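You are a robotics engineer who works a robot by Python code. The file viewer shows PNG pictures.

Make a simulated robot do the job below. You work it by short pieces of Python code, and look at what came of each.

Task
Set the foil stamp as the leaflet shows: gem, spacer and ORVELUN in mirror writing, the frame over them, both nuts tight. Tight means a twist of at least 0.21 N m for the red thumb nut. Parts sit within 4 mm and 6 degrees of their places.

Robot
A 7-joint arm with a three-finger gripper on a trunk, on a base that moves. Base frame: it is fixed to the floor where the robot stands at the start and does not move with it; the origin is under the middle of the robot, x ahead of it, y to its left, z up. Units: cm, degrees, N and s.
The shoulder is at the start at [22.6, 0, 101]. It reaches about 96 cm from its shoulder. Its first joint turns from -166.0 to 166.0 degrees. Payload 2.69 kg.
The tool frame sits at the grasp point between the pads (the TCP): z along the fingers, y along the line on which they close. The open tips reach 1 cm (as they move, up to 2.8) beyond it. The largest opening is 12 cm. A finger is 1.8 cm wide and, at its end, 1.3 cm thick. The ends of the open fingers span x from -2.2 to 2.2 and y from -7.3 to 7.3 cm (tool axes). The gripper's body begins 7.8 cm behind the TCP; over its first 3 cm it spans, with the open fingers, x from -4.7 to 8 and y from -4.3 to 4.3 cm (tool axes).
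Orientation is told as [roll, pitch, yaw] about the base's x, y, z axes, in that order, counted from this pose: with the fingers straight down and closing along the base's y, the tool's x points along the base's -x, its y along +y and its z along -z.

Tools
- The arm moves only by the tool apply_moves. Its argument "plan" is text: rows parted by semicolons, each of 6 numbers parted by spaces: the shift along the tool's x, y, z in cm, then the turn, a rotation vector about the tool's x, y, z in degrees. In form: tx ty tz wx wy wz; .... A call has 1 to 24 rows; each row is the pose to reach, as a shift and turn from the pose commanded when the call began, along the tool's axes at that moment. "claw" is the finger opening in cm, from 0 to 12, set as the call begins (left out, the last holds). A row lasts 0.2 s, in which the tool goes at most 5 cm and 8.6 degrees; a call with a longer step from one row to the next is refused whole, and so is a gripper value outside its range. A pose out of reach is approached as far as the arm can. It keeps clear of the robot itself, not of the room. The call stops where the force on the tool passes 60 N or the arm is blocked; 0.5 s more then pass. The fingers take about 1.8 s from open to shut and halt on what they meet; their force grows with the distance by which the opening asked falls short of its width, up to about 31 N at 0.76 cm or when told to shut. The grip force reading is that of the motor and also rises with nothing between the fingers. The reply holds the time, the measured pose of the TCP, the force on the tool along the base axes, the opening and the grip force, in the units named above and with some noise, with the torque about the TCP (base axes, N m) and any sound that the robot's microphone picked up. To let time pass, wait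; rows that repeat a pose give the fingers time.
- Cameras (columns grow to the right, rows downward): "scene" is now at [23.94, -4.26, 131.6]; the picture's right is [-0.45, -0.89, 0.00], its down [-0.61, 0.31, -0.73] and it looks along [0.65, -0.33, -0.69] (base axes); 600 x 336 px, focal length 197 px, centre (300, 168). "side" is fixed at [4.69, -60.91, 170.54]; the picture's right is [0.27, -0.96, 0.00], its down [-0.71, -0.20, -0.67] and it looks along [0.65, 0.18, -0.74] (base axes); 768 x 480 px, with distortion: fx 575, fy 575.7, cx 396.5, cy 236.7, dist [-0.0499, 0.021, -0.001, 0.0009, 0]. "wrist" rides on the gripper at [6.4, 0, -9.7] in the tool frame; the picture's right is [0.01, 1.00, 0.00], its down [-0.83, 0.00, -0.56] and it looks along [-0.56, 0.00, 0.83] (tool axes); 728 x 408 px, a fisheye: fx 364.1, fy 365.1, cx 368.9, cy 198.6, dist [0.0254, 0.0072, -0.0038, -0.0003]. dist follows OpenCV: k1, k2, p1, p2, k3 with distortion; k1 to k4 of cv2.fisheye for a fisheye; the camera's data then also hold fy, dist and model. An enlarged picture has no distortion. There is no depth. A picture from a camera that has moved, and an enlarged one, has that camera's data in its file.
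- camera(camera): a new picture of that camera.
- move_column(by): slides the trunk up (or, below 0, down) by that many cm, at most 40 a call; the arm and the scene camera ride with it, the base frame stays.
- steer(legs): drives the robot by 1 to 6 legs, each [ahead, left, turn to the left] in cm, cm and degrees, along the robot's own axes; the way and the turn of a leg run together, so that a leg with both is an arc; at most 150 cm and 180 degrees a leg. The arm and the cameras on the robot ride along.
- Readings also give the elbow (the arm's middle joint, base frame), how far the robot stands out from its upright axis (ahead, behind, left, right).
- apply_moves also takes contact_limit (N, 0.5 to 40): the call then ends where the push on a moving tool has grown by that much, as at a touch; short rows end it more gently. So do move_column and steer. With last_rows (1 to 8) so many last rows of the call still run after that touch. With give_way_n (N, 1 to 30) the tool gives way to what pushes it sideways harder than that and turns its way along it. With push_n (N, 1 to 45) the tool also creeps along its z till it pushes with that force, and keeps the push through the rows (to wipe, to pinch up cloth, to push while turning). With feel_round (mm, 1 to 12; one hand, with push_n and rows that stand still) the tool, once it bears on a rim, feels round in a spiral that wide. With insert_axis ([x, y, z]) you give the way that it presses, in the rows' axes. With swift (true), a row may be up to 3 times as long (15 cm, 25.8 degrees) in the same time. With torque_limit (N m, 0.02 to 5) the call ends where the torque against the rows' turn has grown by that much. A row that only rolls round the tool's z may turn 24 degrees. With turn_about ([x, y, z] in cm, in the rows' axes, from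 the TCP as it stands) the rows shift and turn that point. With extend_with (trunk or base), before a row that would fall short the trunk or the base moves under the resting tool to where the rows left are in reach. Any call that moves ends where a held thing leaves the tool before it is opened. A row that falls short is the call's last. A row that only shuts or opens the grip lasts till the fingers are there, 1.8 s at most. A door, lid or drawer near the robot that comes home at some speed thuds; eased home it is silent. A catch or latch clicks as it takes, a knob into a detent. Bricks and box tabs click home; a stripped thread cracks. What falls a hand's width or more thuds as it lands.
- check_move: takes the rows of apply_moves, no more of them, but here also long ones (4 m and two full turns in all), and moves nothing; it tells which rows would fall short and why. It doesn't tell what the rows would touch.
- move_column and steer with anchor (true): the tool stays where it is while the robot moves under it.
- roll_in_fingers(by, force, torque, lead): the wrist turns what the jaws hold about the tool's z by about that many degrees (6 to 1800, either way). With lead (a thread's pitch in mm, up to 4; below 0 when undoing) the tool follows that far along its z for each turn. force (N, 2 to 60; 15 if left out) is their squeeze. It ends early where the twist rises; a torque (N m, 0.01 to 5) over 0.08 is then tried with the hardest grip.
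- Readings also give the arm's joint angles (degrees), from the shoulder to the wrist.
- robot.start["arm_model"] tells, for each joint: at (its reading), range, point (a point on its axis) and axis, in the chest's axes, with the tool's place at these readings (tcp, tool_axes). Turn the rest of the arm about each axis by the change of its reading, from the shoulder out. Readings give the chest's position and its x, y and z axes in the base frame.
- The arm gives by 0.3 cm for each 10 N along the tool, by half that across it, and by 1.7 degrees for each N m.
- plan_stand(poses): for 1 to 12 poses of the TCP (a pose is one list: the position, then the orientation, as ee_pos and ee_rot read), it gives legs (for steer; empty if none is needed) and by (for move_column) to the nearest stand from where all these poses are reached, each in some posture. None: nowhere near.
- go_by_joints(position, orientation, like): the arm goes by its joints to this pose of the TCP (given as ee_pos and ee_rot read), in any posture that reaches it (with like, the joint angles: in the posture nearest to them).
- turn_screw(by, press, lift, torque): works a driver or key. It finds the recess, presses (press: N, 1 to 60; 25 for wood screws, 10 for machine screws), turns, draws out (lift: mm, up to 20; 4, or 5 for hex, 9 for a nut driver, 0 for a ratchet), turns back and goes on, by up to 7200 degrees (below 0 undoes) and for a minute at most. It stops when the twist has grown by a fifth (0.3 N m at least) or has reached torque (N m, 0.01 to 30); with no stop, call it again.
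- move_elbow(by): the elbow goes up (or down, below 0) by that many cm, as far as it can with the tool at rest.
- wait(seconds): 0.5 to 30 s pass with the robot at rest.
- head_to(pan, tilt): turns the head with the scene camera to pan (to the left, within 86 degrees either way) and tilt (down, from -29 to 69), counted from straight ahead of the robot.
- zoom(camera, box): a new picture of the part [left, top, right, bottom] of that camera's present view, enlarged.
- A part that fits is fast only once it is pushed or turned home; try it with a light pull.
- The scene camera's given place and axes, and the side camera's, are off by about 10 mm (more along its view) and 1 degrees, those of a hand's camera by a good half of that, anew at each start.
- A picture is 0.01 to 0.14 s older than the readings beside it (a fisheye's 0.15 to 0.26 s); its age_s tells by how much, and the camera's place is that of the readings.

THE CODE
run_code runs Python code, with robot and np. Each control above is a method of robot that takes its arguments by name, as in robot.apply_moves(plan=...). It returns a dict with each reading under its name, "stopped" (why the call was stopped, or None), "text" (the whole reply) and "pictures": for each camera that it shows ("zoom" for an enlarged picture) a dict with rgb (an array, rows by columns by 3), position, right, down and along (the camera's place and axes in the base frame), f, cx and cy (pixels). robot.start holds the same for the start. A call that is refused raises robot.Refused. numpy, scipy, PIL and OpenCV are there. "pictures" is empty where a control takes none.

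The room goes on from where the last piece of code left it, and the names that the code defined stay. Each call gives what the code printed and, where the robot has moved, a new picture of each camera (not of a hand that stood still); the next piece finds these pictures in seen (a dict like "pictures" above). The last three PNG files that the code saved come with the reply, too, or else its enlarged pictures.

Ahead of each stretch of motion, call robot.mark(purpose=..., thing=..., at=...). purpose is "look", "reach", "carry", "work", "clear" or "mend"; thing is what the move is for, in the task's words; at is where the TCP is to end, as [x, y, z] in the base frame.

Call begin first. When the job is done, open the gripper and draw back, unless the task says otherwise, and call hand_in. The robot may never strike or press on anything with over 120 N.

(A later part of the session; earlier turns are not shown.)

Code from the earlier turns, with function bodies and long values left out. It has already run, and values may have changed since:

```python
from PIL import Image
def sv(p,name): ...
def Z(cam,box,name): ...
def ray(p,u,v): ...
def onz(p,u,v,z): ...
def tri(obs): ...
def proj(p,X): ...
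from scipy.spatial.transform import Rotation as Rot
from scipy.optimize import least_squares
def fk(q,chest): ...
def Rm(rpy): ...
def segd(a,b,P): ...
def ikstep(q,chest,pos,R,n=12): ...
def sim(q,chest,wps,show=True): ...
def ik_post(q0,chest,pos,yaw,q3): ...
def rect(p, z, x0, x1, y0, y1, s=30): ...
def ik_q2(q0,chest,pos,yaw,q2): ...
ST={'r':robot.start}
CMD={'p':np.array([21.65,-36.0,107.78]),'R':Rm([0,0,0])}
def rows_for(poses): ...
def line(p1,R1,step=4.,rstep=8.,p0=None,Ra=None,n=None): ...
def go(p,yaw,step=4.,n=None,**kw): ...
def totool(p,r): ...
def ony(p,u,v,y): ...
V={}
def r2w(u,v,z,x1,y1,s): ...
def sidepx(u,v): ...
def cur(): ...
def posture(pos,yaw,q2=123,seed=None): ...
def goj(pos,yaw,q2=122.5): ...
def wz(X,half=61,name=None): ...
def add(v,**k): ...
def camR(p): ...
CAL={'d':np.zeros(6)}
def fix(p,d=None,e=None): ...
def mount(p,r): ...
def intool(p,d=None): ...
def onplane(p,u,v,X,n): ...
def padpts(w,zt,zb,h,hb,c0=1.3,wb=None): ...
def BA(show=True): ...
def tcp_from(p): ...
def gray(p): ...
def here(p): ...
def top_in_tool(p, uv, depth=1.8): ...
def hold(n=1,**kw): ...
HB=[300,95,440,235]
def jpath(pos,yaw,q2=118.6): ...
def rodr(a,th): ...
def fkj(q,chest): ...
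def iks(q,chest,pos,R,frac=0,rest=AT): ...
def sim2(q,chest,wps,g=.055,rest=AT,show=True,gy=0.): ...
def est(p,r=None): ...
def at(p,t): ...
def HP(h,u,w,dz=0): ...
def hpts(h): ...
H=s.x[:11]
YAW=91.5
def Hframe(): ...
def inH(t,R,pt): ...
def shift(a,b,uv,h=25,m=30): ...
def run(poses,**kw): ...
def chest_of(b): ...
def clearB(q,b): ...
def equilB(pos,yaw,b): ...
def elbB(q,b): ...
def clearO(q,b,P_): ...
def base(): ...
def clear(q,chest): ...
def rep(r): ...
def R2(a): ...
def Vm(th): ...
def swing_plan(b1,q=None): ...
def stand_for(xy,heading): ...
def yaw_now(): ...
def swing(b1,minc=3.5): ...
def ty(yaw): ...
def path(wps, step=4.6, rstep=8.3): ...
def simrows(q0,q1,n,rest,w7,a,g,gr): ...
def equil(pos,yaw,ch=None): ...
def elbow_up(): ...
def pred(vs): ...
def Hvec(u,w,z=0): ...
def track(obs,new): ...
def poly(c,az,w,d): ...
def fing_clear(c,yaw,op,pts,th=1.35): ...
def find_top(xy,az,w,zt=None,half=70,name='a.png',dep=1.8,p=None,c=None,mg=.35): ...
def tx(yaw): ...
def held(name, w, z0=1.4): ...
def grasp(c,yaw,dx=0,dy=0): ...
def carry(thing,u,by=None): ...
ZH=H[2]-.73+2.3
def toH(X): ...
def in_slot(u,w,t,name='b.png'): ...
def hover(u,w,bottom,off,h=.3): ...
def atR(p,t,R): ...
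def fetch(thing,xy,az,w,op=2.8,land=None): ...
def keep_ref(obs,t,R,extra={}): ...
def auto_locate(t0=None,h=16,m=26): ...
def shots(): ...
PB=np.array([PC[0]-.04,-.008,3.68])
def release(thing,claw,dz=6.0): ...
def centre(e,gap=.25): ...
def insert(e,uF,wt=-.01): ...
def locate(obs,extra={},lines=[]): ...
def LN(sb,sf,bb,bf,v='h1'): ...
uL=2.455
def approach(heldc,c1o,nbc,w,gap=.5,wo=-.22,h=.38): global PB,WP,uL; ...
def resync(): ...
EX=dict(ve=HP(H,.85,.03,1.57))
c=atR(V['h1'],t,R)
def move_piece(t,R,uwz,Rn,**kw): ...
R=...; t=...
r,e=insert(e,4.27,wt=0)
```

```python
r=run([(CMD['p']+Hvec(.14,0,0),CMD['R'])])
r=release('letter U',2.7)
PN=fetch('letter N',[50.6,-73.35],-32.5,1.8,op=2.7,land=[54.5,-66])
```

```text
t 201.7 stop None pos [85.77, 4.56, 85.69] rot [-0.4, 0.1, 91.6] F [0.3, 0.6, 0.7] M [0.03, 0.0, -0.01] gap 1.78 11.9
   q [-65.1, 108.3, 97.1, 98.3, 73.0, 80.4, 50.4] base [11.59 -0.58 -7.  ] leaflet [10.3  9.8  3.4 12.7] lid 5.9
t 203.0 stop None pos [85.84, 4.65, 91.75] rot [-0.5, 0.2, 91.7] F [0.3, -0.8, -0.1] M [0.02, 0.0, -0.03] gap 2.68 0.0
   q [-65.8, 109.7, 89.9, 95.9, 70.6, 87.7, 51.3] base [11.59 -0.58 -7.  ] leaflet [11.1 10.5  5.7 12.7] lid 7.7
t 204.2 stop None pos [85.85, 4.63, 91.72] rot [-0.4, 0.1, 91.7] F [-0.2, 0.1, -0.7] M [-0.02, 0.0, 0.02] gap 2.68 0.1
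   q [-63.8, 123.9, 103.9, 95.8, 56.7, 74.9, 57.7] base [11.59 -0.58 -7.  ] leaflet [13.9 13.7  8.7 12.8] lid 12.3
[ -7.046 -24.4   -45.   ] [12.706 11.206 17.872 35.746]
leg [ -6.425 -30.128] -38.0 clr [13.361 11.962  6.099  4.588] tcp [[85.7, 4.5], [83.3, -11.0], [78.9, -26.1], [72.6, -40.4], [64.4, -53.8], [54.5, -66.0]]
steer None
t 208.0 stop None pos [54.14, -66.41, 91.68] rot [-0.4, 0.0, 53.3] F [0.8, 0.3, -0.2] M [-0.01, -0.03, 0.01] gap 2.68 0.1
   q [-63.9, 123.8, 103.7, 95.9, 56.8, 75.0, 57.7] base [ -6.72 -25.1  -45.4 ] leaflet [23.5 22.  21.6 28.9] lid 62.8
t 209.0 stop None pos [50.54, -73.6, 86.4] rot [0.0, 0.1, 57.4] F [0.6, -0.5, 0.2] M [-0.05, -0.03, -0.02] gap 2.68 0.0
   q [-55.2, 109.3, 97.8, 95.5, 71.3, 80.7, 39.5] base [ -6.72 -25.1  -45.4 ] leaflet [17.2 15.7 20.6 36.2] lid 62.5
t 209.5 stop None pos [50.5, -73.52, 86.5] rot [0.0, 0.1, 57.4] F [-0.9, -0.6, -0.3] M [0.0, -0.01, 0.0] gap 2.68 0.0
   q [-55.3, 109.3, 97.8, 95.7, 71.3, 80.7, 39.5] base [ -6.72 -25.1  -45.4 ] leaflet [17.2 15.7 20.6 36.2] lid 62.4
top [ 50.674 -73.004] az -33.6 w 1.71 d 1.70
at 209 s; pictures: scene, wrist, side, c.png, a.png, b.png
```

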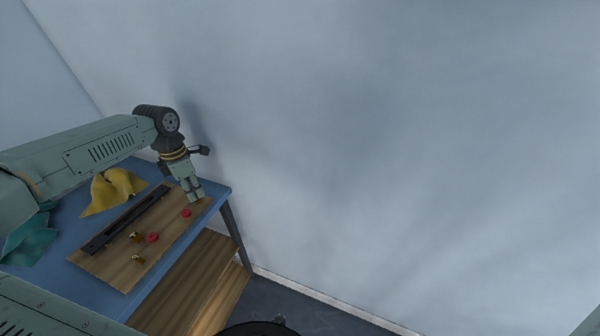

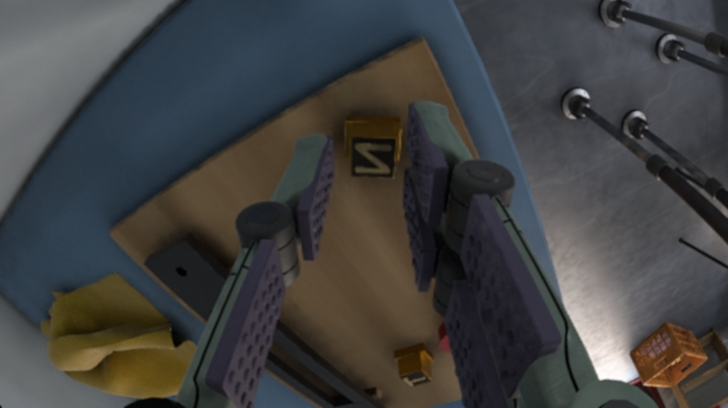

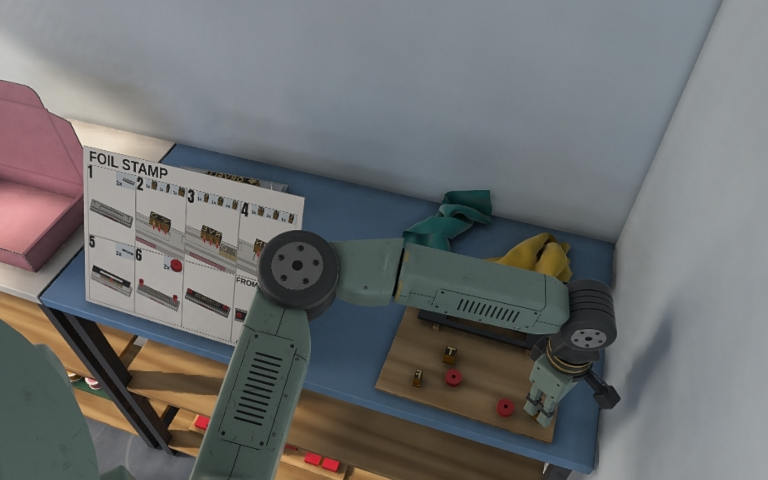

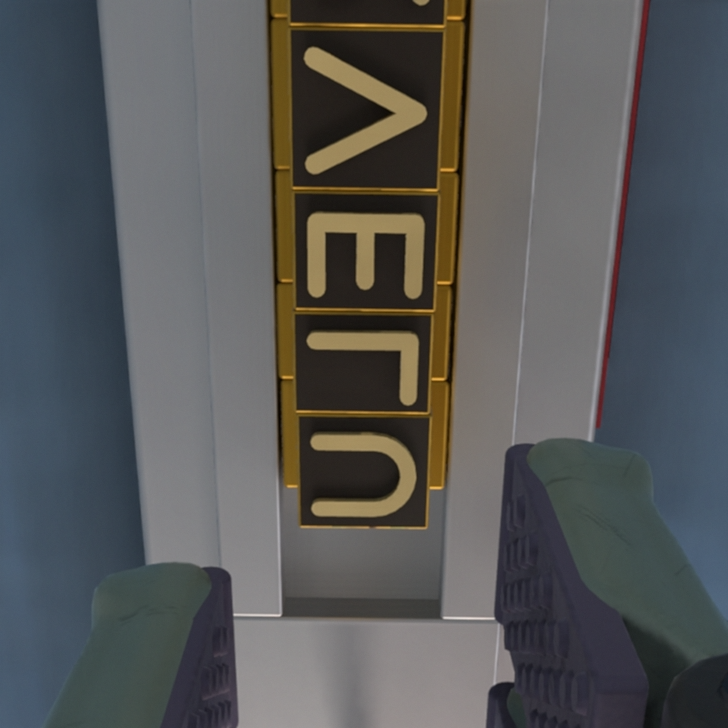

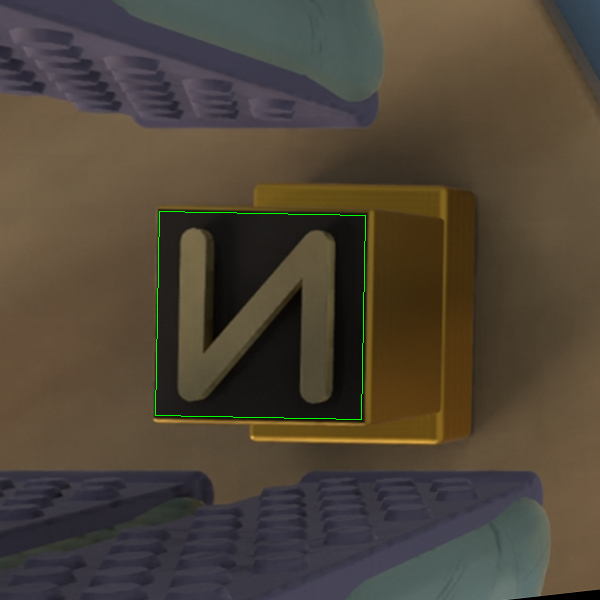

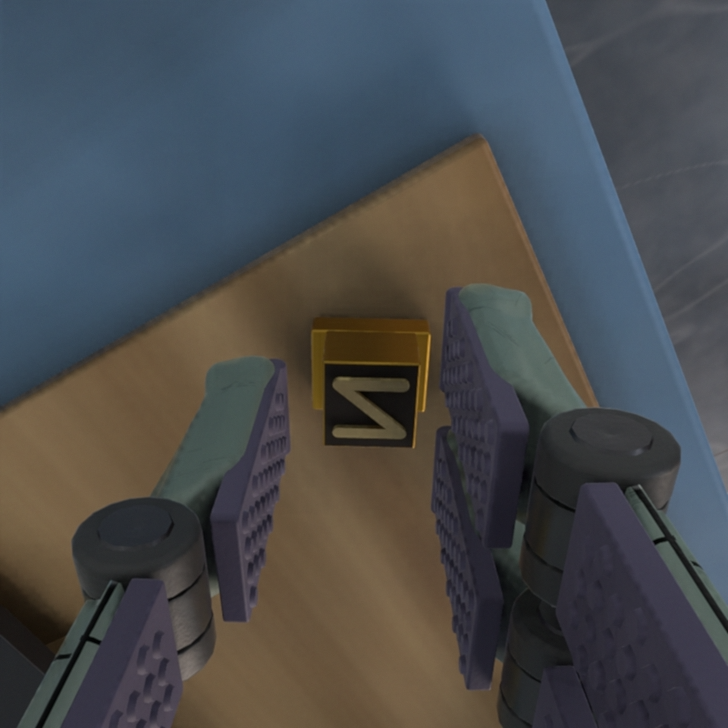

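```python
r=grasp(PN[0],56.4,-.12,0)
V['held']=Z('wrist',HB,'c.png')
if 1.7<r['finger_gap']<1.9:r=carry('letter N',6.6,by=-1)
```

```text
t 210.9 stop None pos [50.6, -73.09, 84.58] rot [-0.1, 0.0, 56.6] F [-0.1, 0.5, -0.1] M [-0.01, 0.03, 0.02] gap 2.68 0.1
   q [-55.9, 108.0, 99.1, 96.6, 72.9, 79.2, 40.3] base [ -6.72 -25.1  -45.4 ] leaflet [16.5 15.  19.8 35.6] lid 61.8
t 211.4 stop None pos [50.6, -73.09, 84.59] rot [-0.1, 0.0, 56.6] F [0.2, -0.6, 0.6] M [-0.02, -0.02, 0.0] gap 1.83 9.4
   q [-55.9, 108.0, 99.1, 96.6, 72.9, 79.2, 40.3] base [ -6.72 -25.1  -45.4 ] leaflet [16.5 15.  19.8 35.6] lid 61.8
t 211.9 stop None pos [50.6, -73.09, 84.59] rot [-0.1, 0.0, 56.6] F [-0.1, 0.5, 0.9] M [-0.01, 0.0, -0.04] gap 1.83 12.4
   q [-55.8, 108.0, 99.1, 96.6, 72.9, 79.2, 40.3] base [ -6.72 -25.1  -45.4 ] leaflet [16.5 15.  19.8 35.6] lid 61.9
carry point [ 55.81  -65.103]
t 213.4 stop None pos [55.91, -65.29, 91.51] rot [0.0, 0.0, 53.4] F [0.3, 0.1, -1.2] M [0.02, 0.01, -0.02] gap 1.83 12.0
   q [-66.4, 109.0, 90.2, 93.3, 71.0, 88.8, 54.4] base [ -6.72 -25.1  -45.4 ] leaflet [16.8 15.3 15.6 27.5] lid 57.4
t 214.4 stop None pos [55.84, -65.35, 91.6] rot [0.1, 0.0, 52.9] F [0.4, 0.2, -0.4] M [0.0, -0.01, 0.0] gap 1.83 12.0
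   q [-64.1, 123.4, 105.1, 93.3, 56.3, 75.6, 61.3] base [ -6.72 -25.1  -45.4 ] leaflet [23.2 21.7 20.7 27.6] lid 62.5
leg [ 5.816 30.231] 38.4 clr [13.123 11.686  6.245  5.535] tcp [[55.8, -65.1], [65.5, -52.6], [73.4, -39.0], [79.4, -24.4], [83.4, -9.2], [85.4, 6.5]]
steer None
t 217.6 stop None pos [85.96, 5.29, 91.55] rot [0.1, 0.0, 90.6] F [0.1, 0.7, -0.4] M [-0.01, 0.0, -0.03] gap 1.83 11.4
   q [-64.1, 123.3, 105.0, 93.3, 56.4, 75.7, 61.2] base [11.39 -1.02 -8.1 ] leaflet [13.5 12.9  8.5 13.4] lid 12.4
c1 {'sLb': (318, 362), 'sLf': (413, 361), 'jLb': (283, 362), 'jLf': (448, 361), 'eLb': (294, 522), 'eLf': (439, 521), 'tL': (367, 523), 'fLb': (319, 351), 'fLf': (412, 350)}
at 218 s; pictures: scene, wrist, side, c.png, a.png
```

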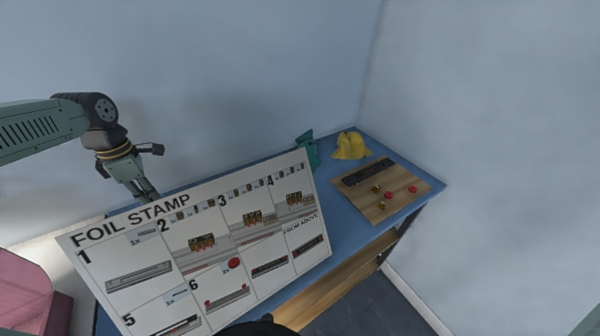

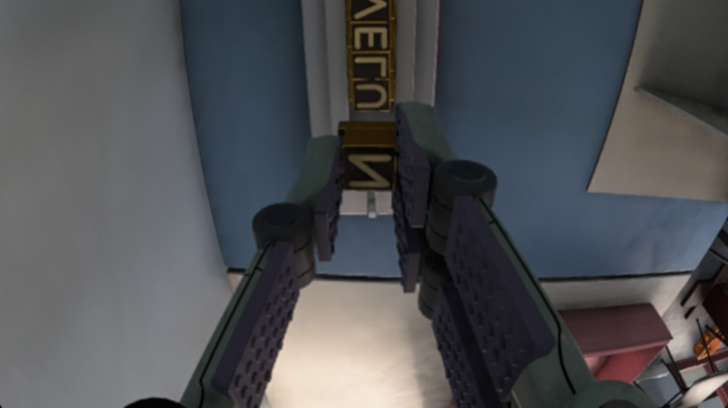

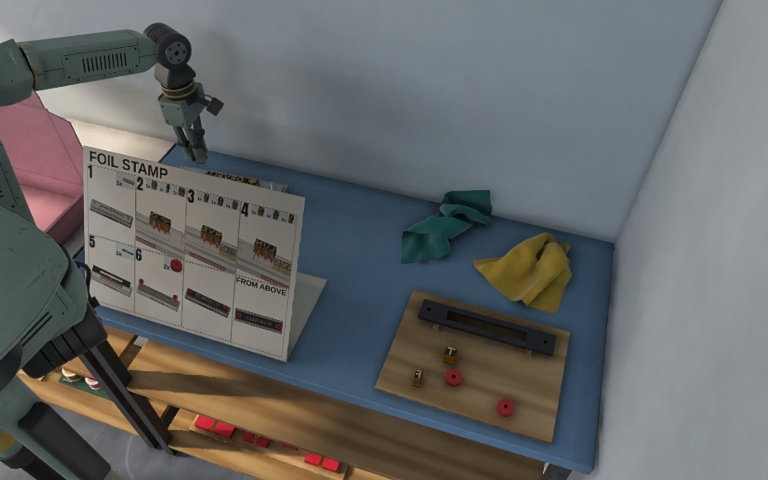

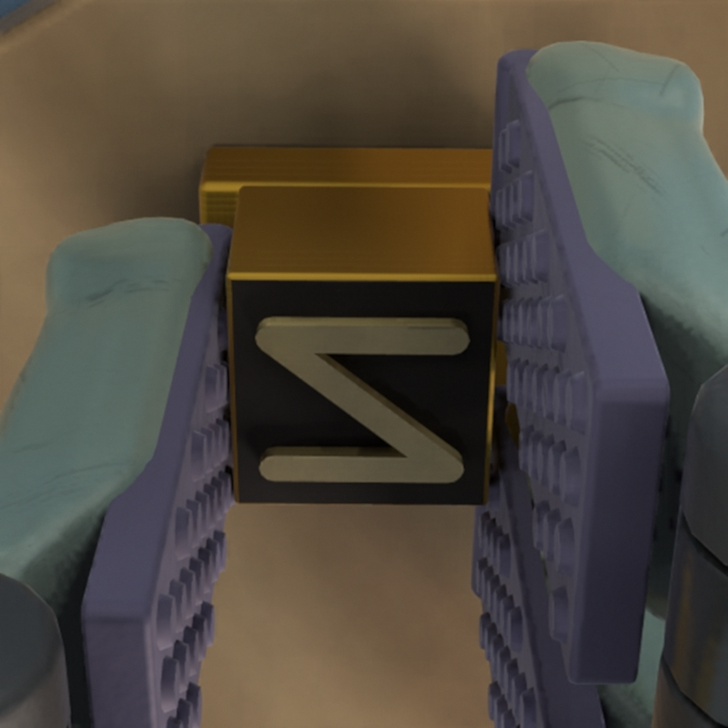

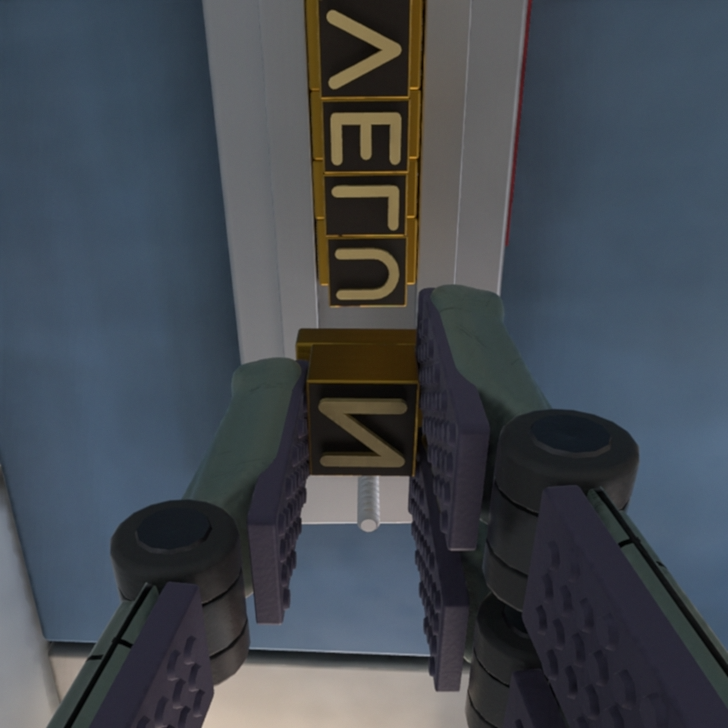

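```python
approach([(226,276),(499,279),(489,505),(234,503)],dict(tL=(368,524)),[(330,306),(406,306)],1.8,gap=.5)
```

```text
centre [ 0.249 -0.013  1.199] width 1.761659570504087 ang 0.07006669068110584 -0.2824271845871914
PB [ 0.221 -0.008  3.529]
TCP-cmd [ 0.038 -0.01  -0.008] rot [-0.    -0.001 -0.001] res [0.] []
[array([5.195, 0.853, 1.57 ]), array([ 5.209, -0.903,  1.57 ])]
t 219.1 stop None pos [85.75, 6.74, 86.78] rot [0.2, 0.0, 91.6] F [0.8, 0.5, -1.1] M [-0.02, -0.01, -0.01] gap 1.83 11.7
   q [-66.5, 112.9, 101.2, 95.2, 67.5, 77.9, 56.6] base [11.39 -1.   -8.1 ] leaflet [11.3 10.5  4.5 13.1] lid 7.2
t 219.6 stop None pos [85.74, 6.74, 86.78] rot [0.2, 0.0, 91.6] F [-0.2, 0.7, -0.9] M [0.0, 0.02, -0.01] gap 1.83 11.9
   q [-66.5, 113.0, 101.2, 95.2, 67.5, 77.9, 56.6] base [11.39 -1.   -8.1 ] leaflet [11.4 10.6  4.5 13.1] lid 7.3
h1 {'sLb': (242, 500), 'sLf': (441, 502), 'jLb': (169, 500), 'jLf': (514, 502), 'fLb': (247, 476), 'fLf': (438, 477)}
h2 {'eLb': (196, 262), 'eLf': (487, 264), 'tL': (339, 290)}
at 220 s; pictures: scene, wrist, side, a.png, b.png
```

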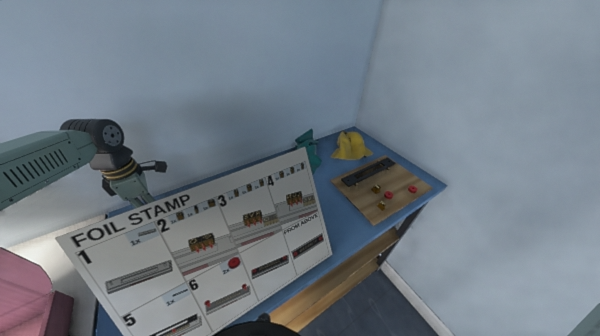

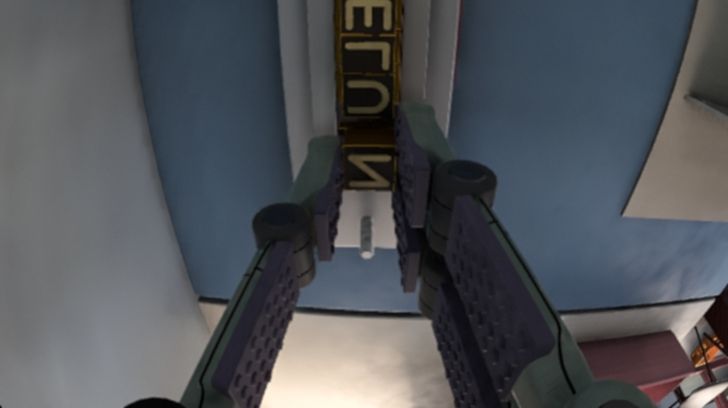

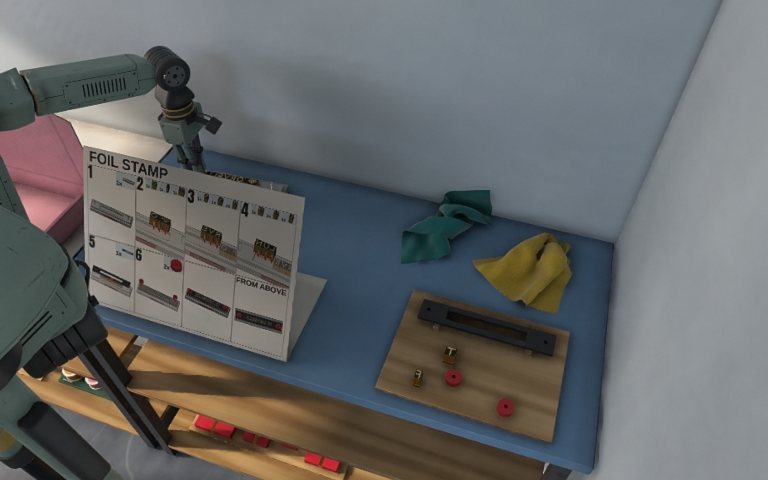

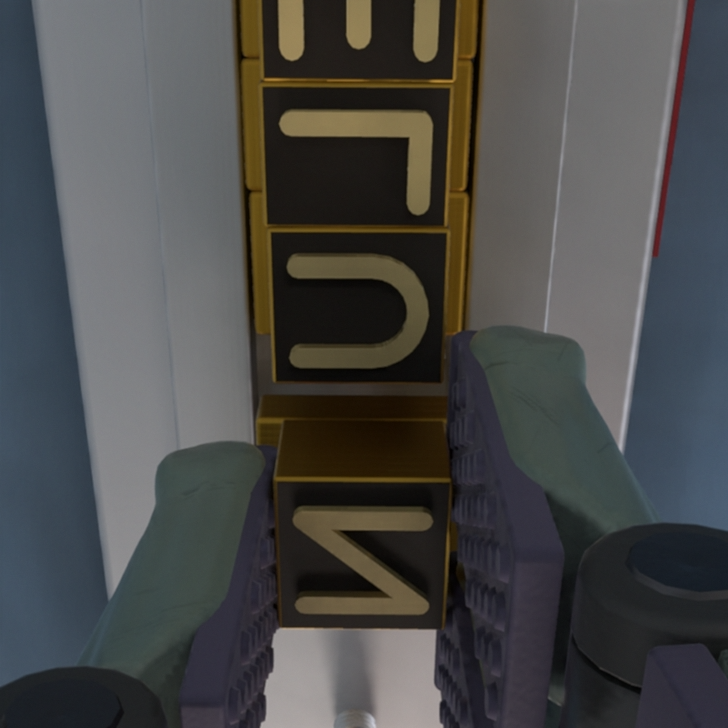

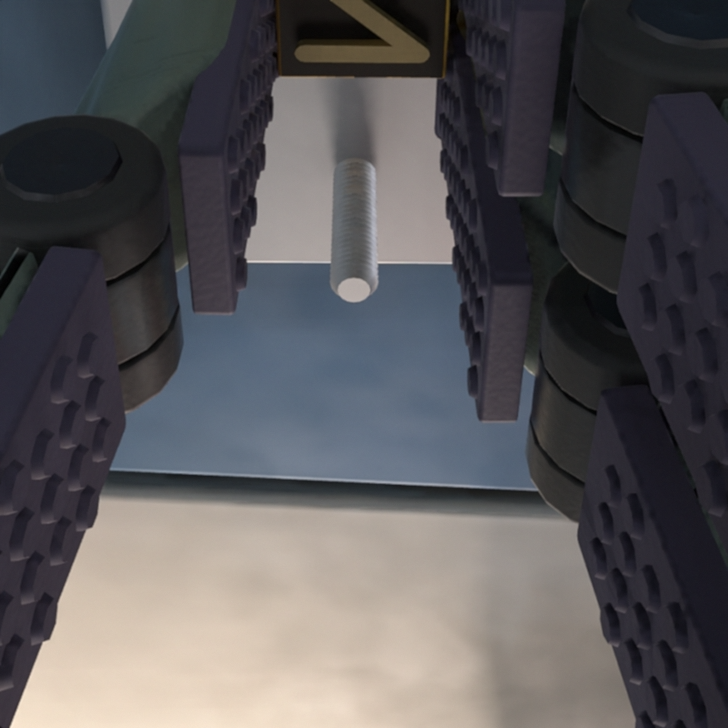

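```python
EX=dict(el=HP(H,2.235,.03,1.57))
t,R=locate({'h2':dict(tL=(353,290)),'h1':dict(el=(358,82))},EX,lines=LN([(236,3),(255,420)],[(484,3),(467,310)],[(142,3),(177,420)],[(578,3),(549,310)]))
PB=PB+[-.02,0,.04];ST['off']=t-CMD['p']
c=atR(V['h1'],t,R);nb=[toH(onz(c,*uv,ZH)) for uv in[(272,382),(444,383)]];print(nb,toH(onz(c,262,334,H[2]-.03)));uL=(nb[0][0]+nb[1][0])/2
e=inH(t,R,PB);print(e,'gap',e[0]-WP/2-uL)
keep_ref({'h2':dict(tL=(353,290)),'h1':dict(a=(262,82),b=(454,84),c=(288,123),d=(422,122),e=(296,265))},t,R,dict(a=[0,0,ZH],b=[0,0,ZH],c=[0,0,ZH+.13],d=[0,0,ZH+.13],e=[0,0,ZH+.13]))
uN=(uL+7.29)/2
if abs(e[1])<.4 and .1<e[2]<.7:t,R,e=move_piece(t,R,[uN,-.01,.22],R)
```

```text
TCP-cmd [ 0.189  0.005 -0.011] rot [ 0.027 -0.01   0.064] res [1.1 0.9] [-0.1 -1.   0.9  0.2  1.3  0.4 -0.5 -1.1]
[array([5.124, 0.903, 1.57 ]), array([ 5.118, -0.908,  1.57 ])] [ 5.153  1.117 -0.03 ]
[ 6.633 -0.075  0.337] gap 0.6117189368283817
t 220.2 stop None pos [85.69, 6.44, 86.65] rot [0.2, 0.0, 91.6] F [0.0, 1.4, -1.1] M [-0.03, 0.0, 0.0] gap 1.83 12.0
   q [-66.5, 111.9, 100.0, 95.2, 68.6, 78.9, 55.8] base [11.4 -1.  -8.1] leaflet [11.1 10.3  4.4 13.2] lid 7.0
t 220.7 stop None pos [85.67, 6.44, 86.64] rot [0.2, 0.0, 91.6] F [0.5, -0.3, -0.8] M [-0.01, 0.02, -0.01] gap 1.83 11.8
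   q [-66.4, 111.9, 100.0, 95.2, 68.6, 78.9, 55.8] base [11.39 -1.   -8.1 ] leaflet [11.1 10.2  4.3 13.2] lid 7.1
{'h2': ['tL'], 'h1': ['a', 'b', 'c', 'd', 'e']}
TCP-cmd [0.159 0.08  0.075] rot [-0.002 -0.008  0.059] res [0.4 0.2 0.1 0.1 0.3 0.2] []
[ 6.281 -0.032  0.306] gap 0.26033449079133675
at 221 s; pictures: scene, wrist, side, a.png, b.png
```

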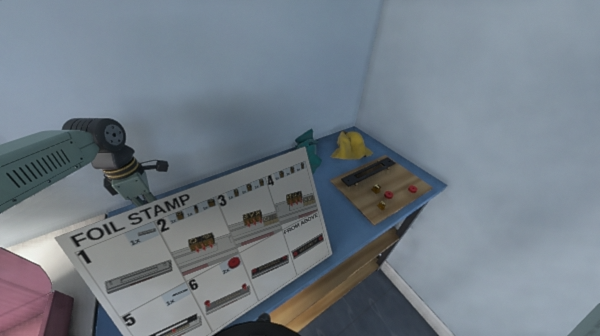

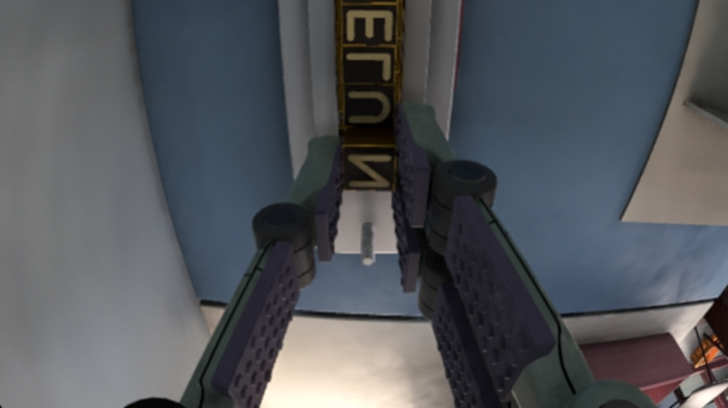

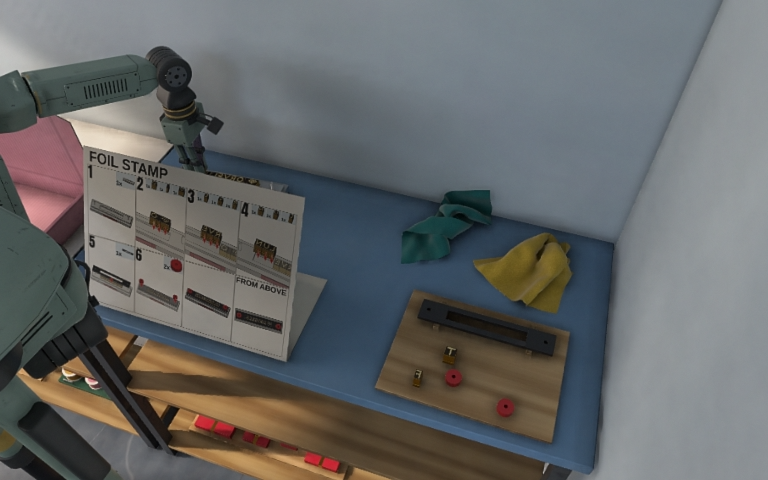

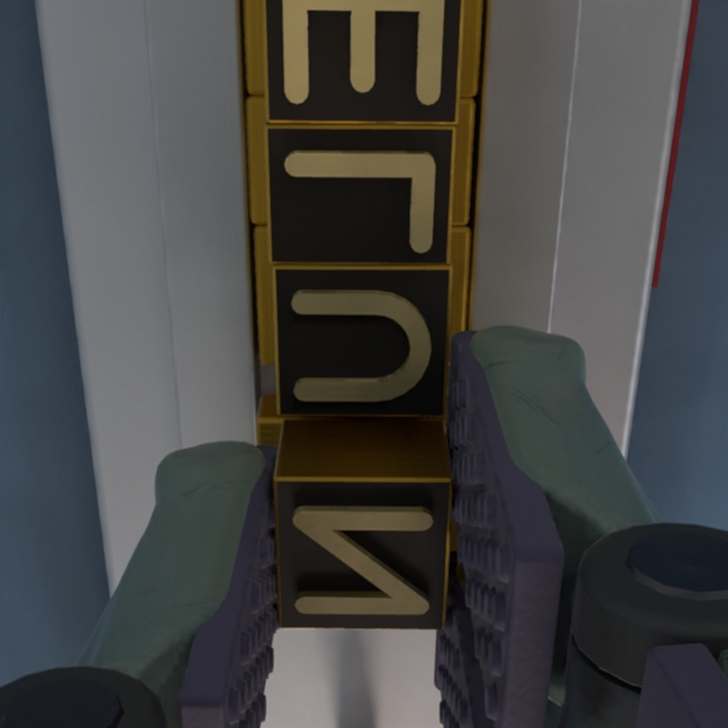

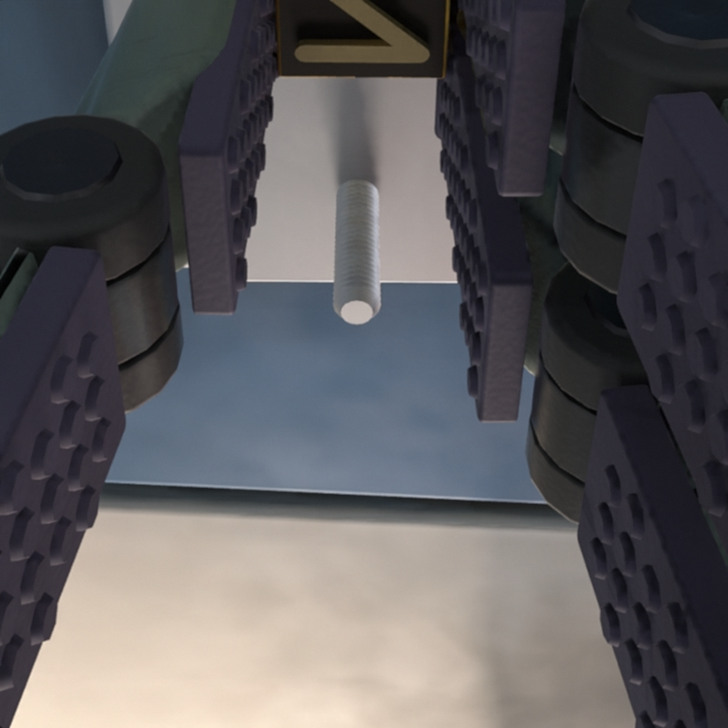

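```python
p=CMD['p']+Hvec(-.08,.035,-.08)
r=run([(p,CMD['R']),(p+Hvec(0,0,.08-.306-.73-.03),CMD['R'])],contact_limit=3.5)
rep(robot.wait(seconds=0.5));shots();t,R=auto_locate();e=inH(t,R,PB);print(e)
```

```text
t 222.2 stop stopped in row 2: the force on the tool changed by as much as was asked; the commanded pose now lies on the row's line, as far along as the tool got pos [85.72, 6.37, 85.51] rot [0.1, 0.0, 91.6] F [-0.5, -0.1, 1.1] M [0.02, -0.01, 0.0] gap 1.83 12.4
   q [-66.7, 108.6, 98.3, 95.5, 72.0, 80.6, 54.5] base [11.39 -1.   -8.1 ] leaflet [10.4  9.7  3.5 13.2] lid 5.8
t 222.7 stop None pos [85.63, 6.6, 85.46] rot [0.1, 0.0, 91.6] F [0.3, 0.6, -0.2] M [0.03, -0.01, 0.03] gap 1.83 12.1
   q [-66.8, 108.6, 98.3, 95.5, 72.0, 80.6, 54.7] base [11.39 -1.   -8.1 ] leaflet [10.5  9.7  3.6 13.2] lid 5.8
{'h2': ['tL'], 'h1': ['a', 'b', 'c', 'd', 'e']}
TCP-cmd [0.119 0.162 0.014] rot [ 0.006 -0.     0.013] res [0.3 0.4 0.1 0.3 0.5 1.5] []
[ 6.281 -0.034 -0.816]
at 223 s; pictures: scene, wrist, side, a.png, b.png
```

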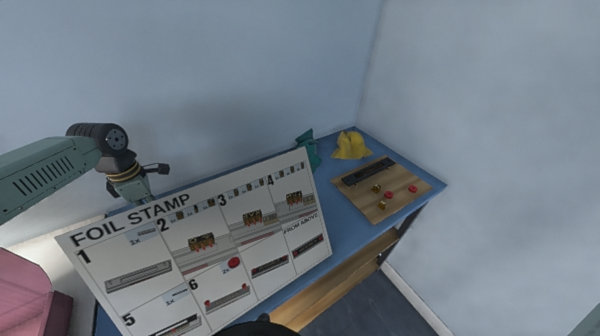

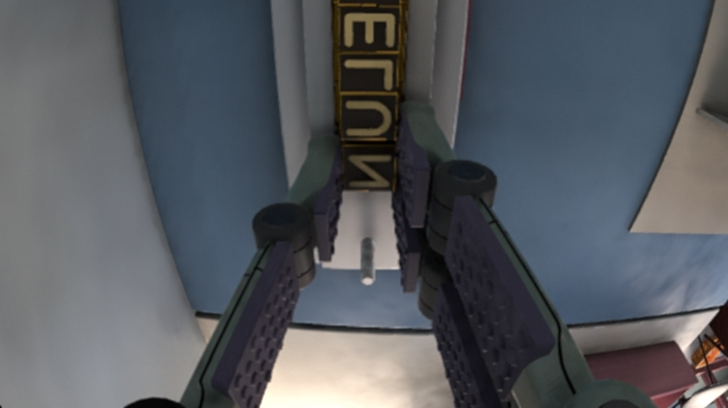

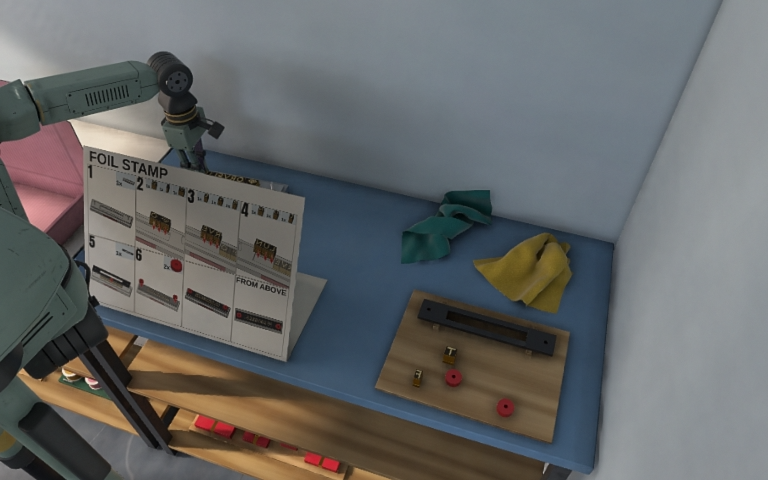

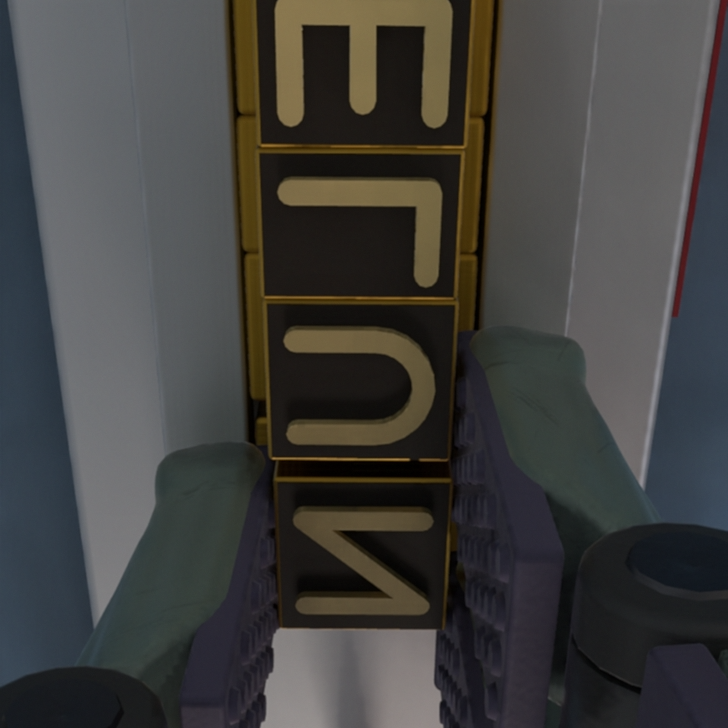

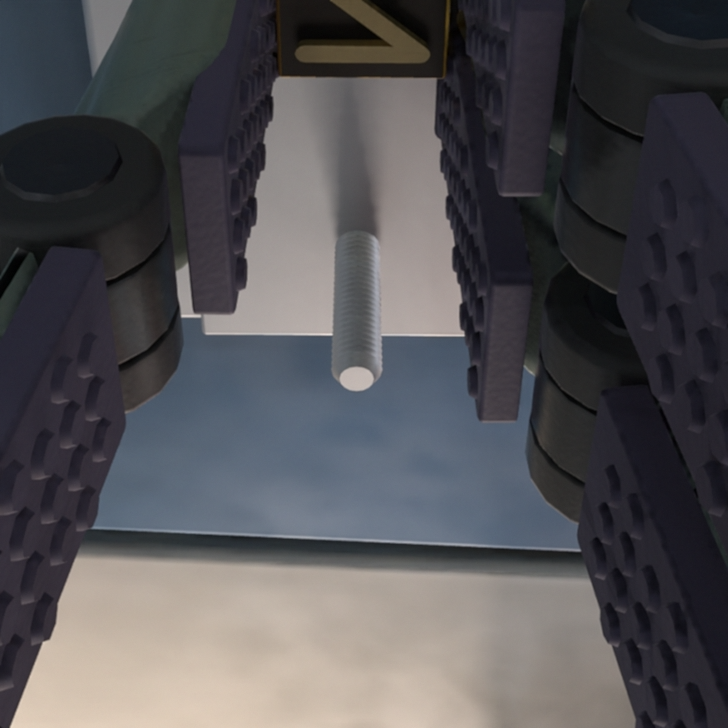

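```python
c=V['fr1']
for z in(82.4,82.55):
    Q={k:onz(c,*uv,z) for k,uv in dict(h=(380,537),h1=(347,533),h2=(413,541),wb=(265,262),wf=(455,290),ob=(166,250),of=(553,303),eb=(230,617)).items()}
    print(z,'hole d',np.linalg.norm(Q['h1']-Q['h2']),'window w',np.linalg.norm(Q['wb']-Q['wf']),'outer',np.linalg.norm(Q['ob']-Q['of']),'hole to window',np.linalg.norm(Q['h']-(Q['wb']+Q['wf'])/2),'end',np.linalg.norm(Q['eb']-Q['ob']),Q['h'])
    d=Q['wb']-Q['wf'];d/=np.linalg.norm(d);print('   bottom',onplane(c,290,244,Q['wb'],d))
print('stud to slot',H[8]-H[4])
c=atR(V['h2'],t,R);X=hpts(H)['tL'];n=Hvec(1,0);print('stud d',np.linalg.norm(onplane(c,332,360,X,n)-onplane(c,383,360,X,n)))
Image.fromarray(rect(V['fr1'],82.5,61.5,68.5,-57,-48.5,110)).save('a.png')
```

```text
82.4 hole d 0.8470089377446371 window w 2.102970506323361 outer 4.288196943015527 hole to window 3.4825521792207677 end 5.085400504357414 [ 65.048 -51.124  82.4  ]
   bottom [ 65.899 -54.657  81.686]
82.55 hole d 0.8363969573302822 window w 2.0766228719235573 outer 4.2344711085593305 hole to window 3.4389200829452866 end 5.021686689607026 [ 64.989 -51.221  82.55 ]
   bottom [ 65.829 -54.71   81.845]
stud to slot 3.507304706934449
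stud d 0.6149129367781846
at 223 s; pictures: a.png
```

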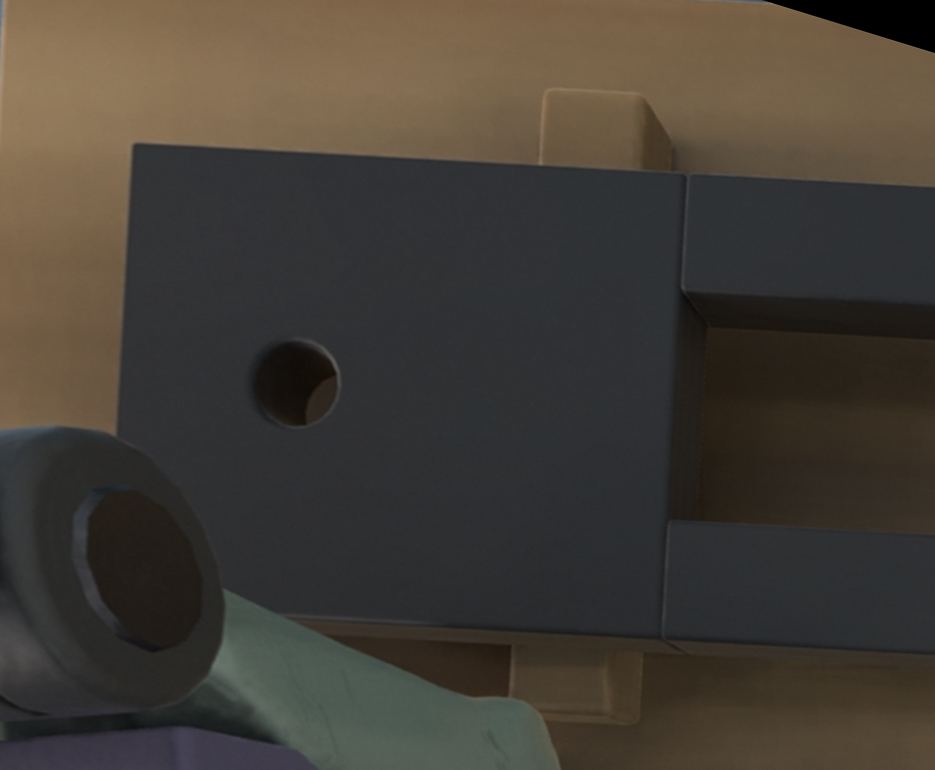

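```python
r=release('letter N',2.8)
FC=(CAL['X']['hL']+CAL['X']['hR'])[:2]/2;d=CAL['X']['hL']-CAL['X']['hR'];FY=np.degrees(np.arctan2(d[1],d[0]));print(FC,FY)
robot.mark(purpose='reach',thing='frame',at=[float(FC[0]),float(FC[1]),84.6])
b1=stand_for([60,-61],-45);print(b1,clearB(equilB([*FC,84.6],FY,b1),b1));swing(b1)
y0=yaw_now();r=run(path([[*(FC+(CMD['p'][:2]-FC)*.15),87.5,FY-3],[*FC,85.9,FY]]),claw=5.4);r=rep(robot.wait(seconds=0.5))
V['f1']=Z('wrist',[270,0,470,200],'a.png');V['f2']=Z('wrist',[270,180,470,380],'b.png')
```

```text
t 224.6 stop None pos [85.84, 6.39, 91.51] rot [0.2, 0.0, 91.6] F [-0.2, -0.8, 1.1] M [0.0, -0.01, 0.0] gap 2.76 0.1
   q [-67.1, 109.8, 91.3, 92.9, 70.2, 88.0, 55.4] base [11.39 -1.   -8.1 ] leaflet [11.  10.2  5.7 13.3] lid 7.7
t 225.7 stop None pos [85.83, 6.38, 91.53] rot [0.2, 0.0, 91.6] F [0.3, 0.7, 0.1] M [0.04, 0.0, -0.01] gap 2.76 0.0
   q [-65.3, 121.9, 103.8, 92.9, 57.8, 77.0, 60.7] base [11.39 -1.   -8.1 ] leaflet [13.4 12.9  8.2 13.3] lid 11.5
[ 64.49 -61.95] 87.0048875359936
[ -3.683 -22.219 -45.   ] [ 8.77   7.27   7.063 23.765]
leg [ -4.069 -26.168] -36.9 clr [12.38  10.888  6.083  5.942] tcp [[85.6, 6.2], [84.0, -8.3], [80.6, -22.5], [75.4, -36.2], [68.5, -49.1], [60.0, -61.0]]
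steer None
t 229.1 stop None pos [61.15, -60.04, 91.54] rot [0.2, 0.1, 55.7] F [-0.2, -0.1, -0.4] M [0.01, 0.0, -0.03] gap 2.76 0.1
   q [-65.3, 121.9, 103.6, 92.9, 57.8, 77.0, 60.7] base [ -3.73 -22.03 -44.  ] leaflet [19.6 18.1 15.4 22. ] lid 56.5
t 230.6 stop None pos [64.46, -62.07, 85.93] rot [-0.2, -0.1, 86.8] F [0.0, 0.2, 0.6] M [0.0, -0.02, 0.02] gap 5.34 0.2
   q [-61.0, 108.3, 100.6, 86.0, 70.9, 81.1, 27.5] base [ -3.73 -22.03 -44.  ] leaflet [12.5 11.   9.7 24. ] lid 54.1
t 231.1 stop None pos [64.46, -62.07, 85.93] rot [-0.2, 0.0, 86.7] F [-0.1, 0.8, -0.6] M [0.01, 0.01, -0.03] gap 5.34 0.1
   q [-61.0, 108.4, 100.6, 86.0, 70.9, 81.1, 27.6] base [ -3.73 -22.03 -44.  ] leaflet [12.6 11.1  9.8 24. ] lid 54.1
at 231 s; pictures: scene, wrist, side, c.png, a.png, b.png
```

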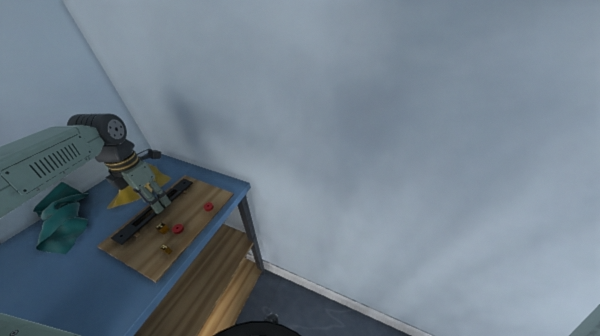

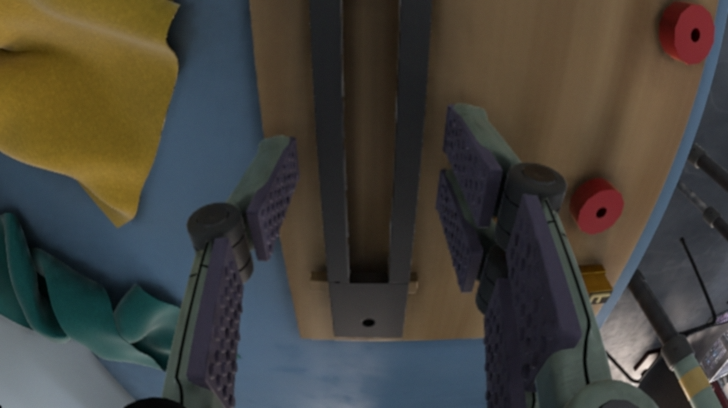

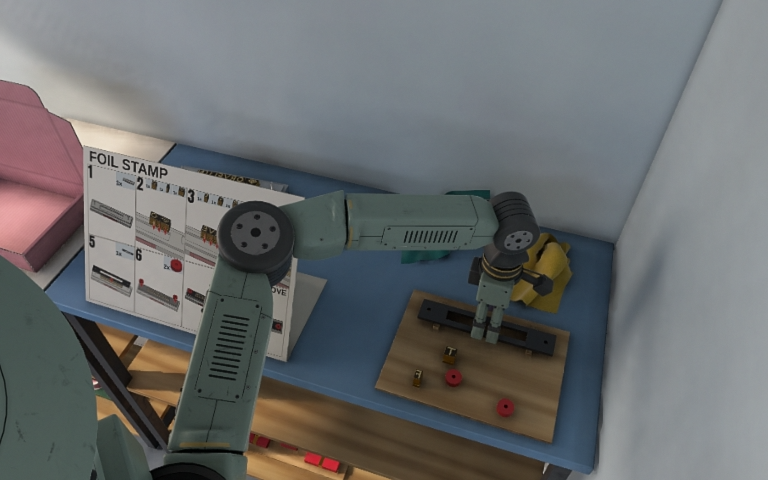

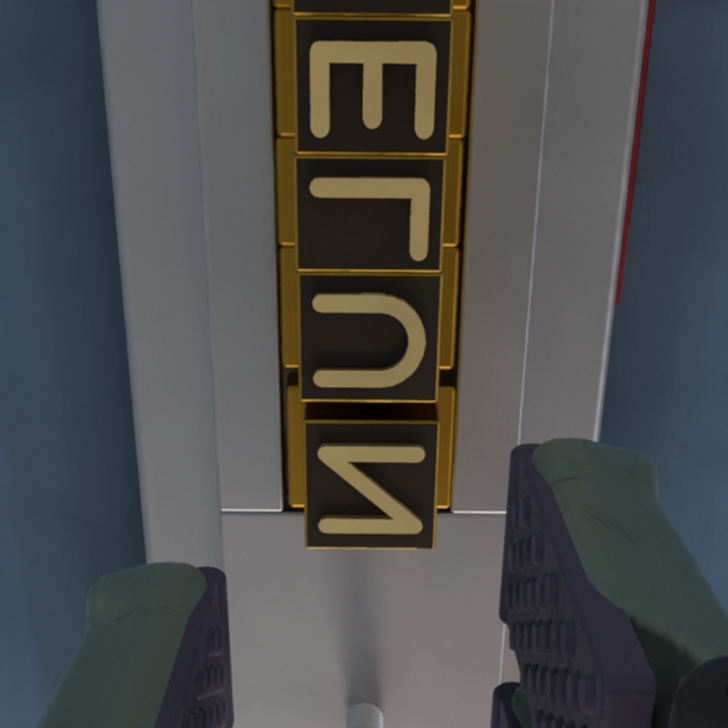

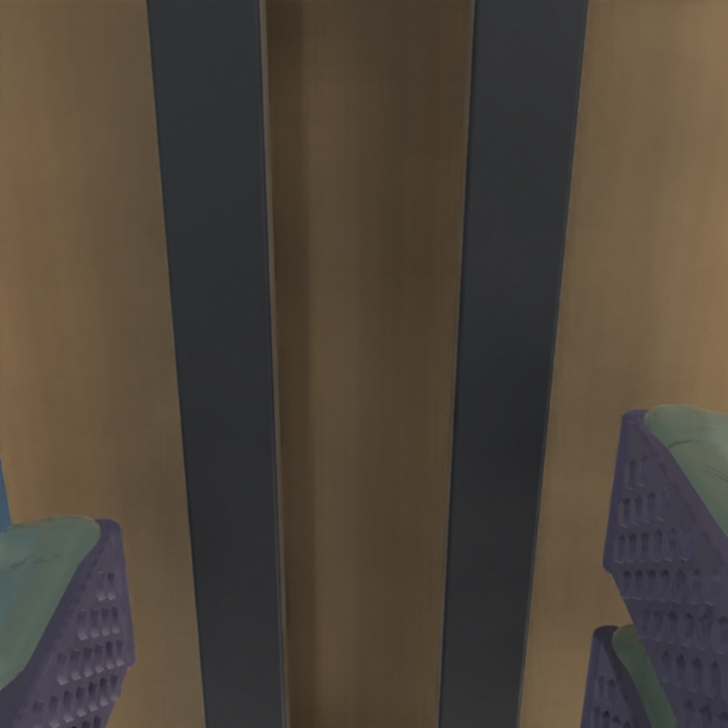

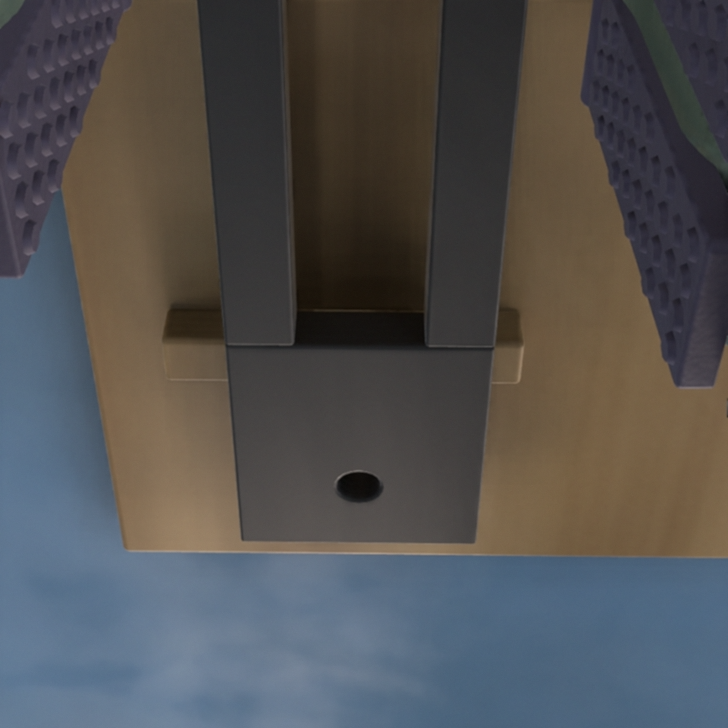

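```python
def fit_frame(pts,edges,Wo=2.12):
    # frame axes: a toward the far (left) hole, b toward the single finger, top face at 0
    def model(x):
        R=Rot.from_rotvec(np.radians(x[3:6])).as_matrix()@np.array([[-1,0,0],[0,-1,0],[0,0,-1.]]);return x[:3],R
    def f(x):
        o,R=model(x);Wi,Lw,Le,T=x[6:10];r=[]
        P=dict(h=[10.83,0,0],wb=[Lw,Wi,0],wf=[Lw,-Wi,0],jb=[Lw,Wo,0],jf=[Lw,-Wo,0],eb=[Le,Wo,0],ef=[Le,-Wo,0],bb=[Lw,Wi,-T],bf=[Lw,-Wi,-T])
        for v,k,uv in pts:r+=list(proj(intool(V[v]),o+R@P[k])[0]-uv)
        for v,k,uv in edges:
            X=R.T@(onplane(intool(V[v]),*uv,o,R[:,2])-o);r.append((X[1]-dict(ob=Wo,of=-Wo,ib=Wi,iff=-Wi)[k])*80)
        return np.r_[r,(x[6:10]-[1.04,7.37,12.43,.8])/.03]
    s=least_squares(f,[0,0,3,0,0,0,1.04,7.37,12.43,.8]);print('frame',s.x,'\n',s.fun.round(1));return (*model(s.x),s.x[6:])
o,Rf,dim=fit_frame([('f2',k,uv) for k,uv in dict(h=(359,487),wb=(295,344),wf=(426,346),jb=(226,344),jf=(494,347),eb=(240,541),ef=(476,544),bb=(298,311),bf=(425,313)).items()],
 [('f1',k,uv) for k,l in dict(ob=[(147,3),(205,725)],of=[(589,3),(520,725)],ib=[(260,3),(285,725)],iff=[(474,3),(440,725)]).items() for uv in l])
c=intool(V['f1']);print('tips',ony(c,134,662,-2.67),ony(c,604,568,2.67),ony(c,119,521,-2.67),ony(c,624,411,2.67))
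c=intool(V['v2h']);print('tips at 3.95',ony(c,201,300,-1.98),ony(c,534,205,1.98))
```

```text
frame [-0.342 -0.001  3.451 -0.544 -0.134 -0.157  1.034  7.368 12.416  0.746] 
 [ 0.1 -0.5 -0.7  0.8  0.   0.5 -0.8 -0.1  1.3  0.4  1.3  0.   0.3  0.4 -1.  -0.5 -0.5 -0.9 -0.1  0.7 -0.1 -0.7 -0.2  0.8  1.  -1.3 -0.2 -0.1 -0.5 -1.8]
tips [-0.685 -2.67   2.041] [0.55  2.67  2.092] [ 1.061 -2.67   2.101] [2.312 2.67  2.153]
tips at 3.95 [-0.791 -1.98   2.242] [0.504 1.98  2.288]
at 231 s; pictures: none, as the robot has not moved
```

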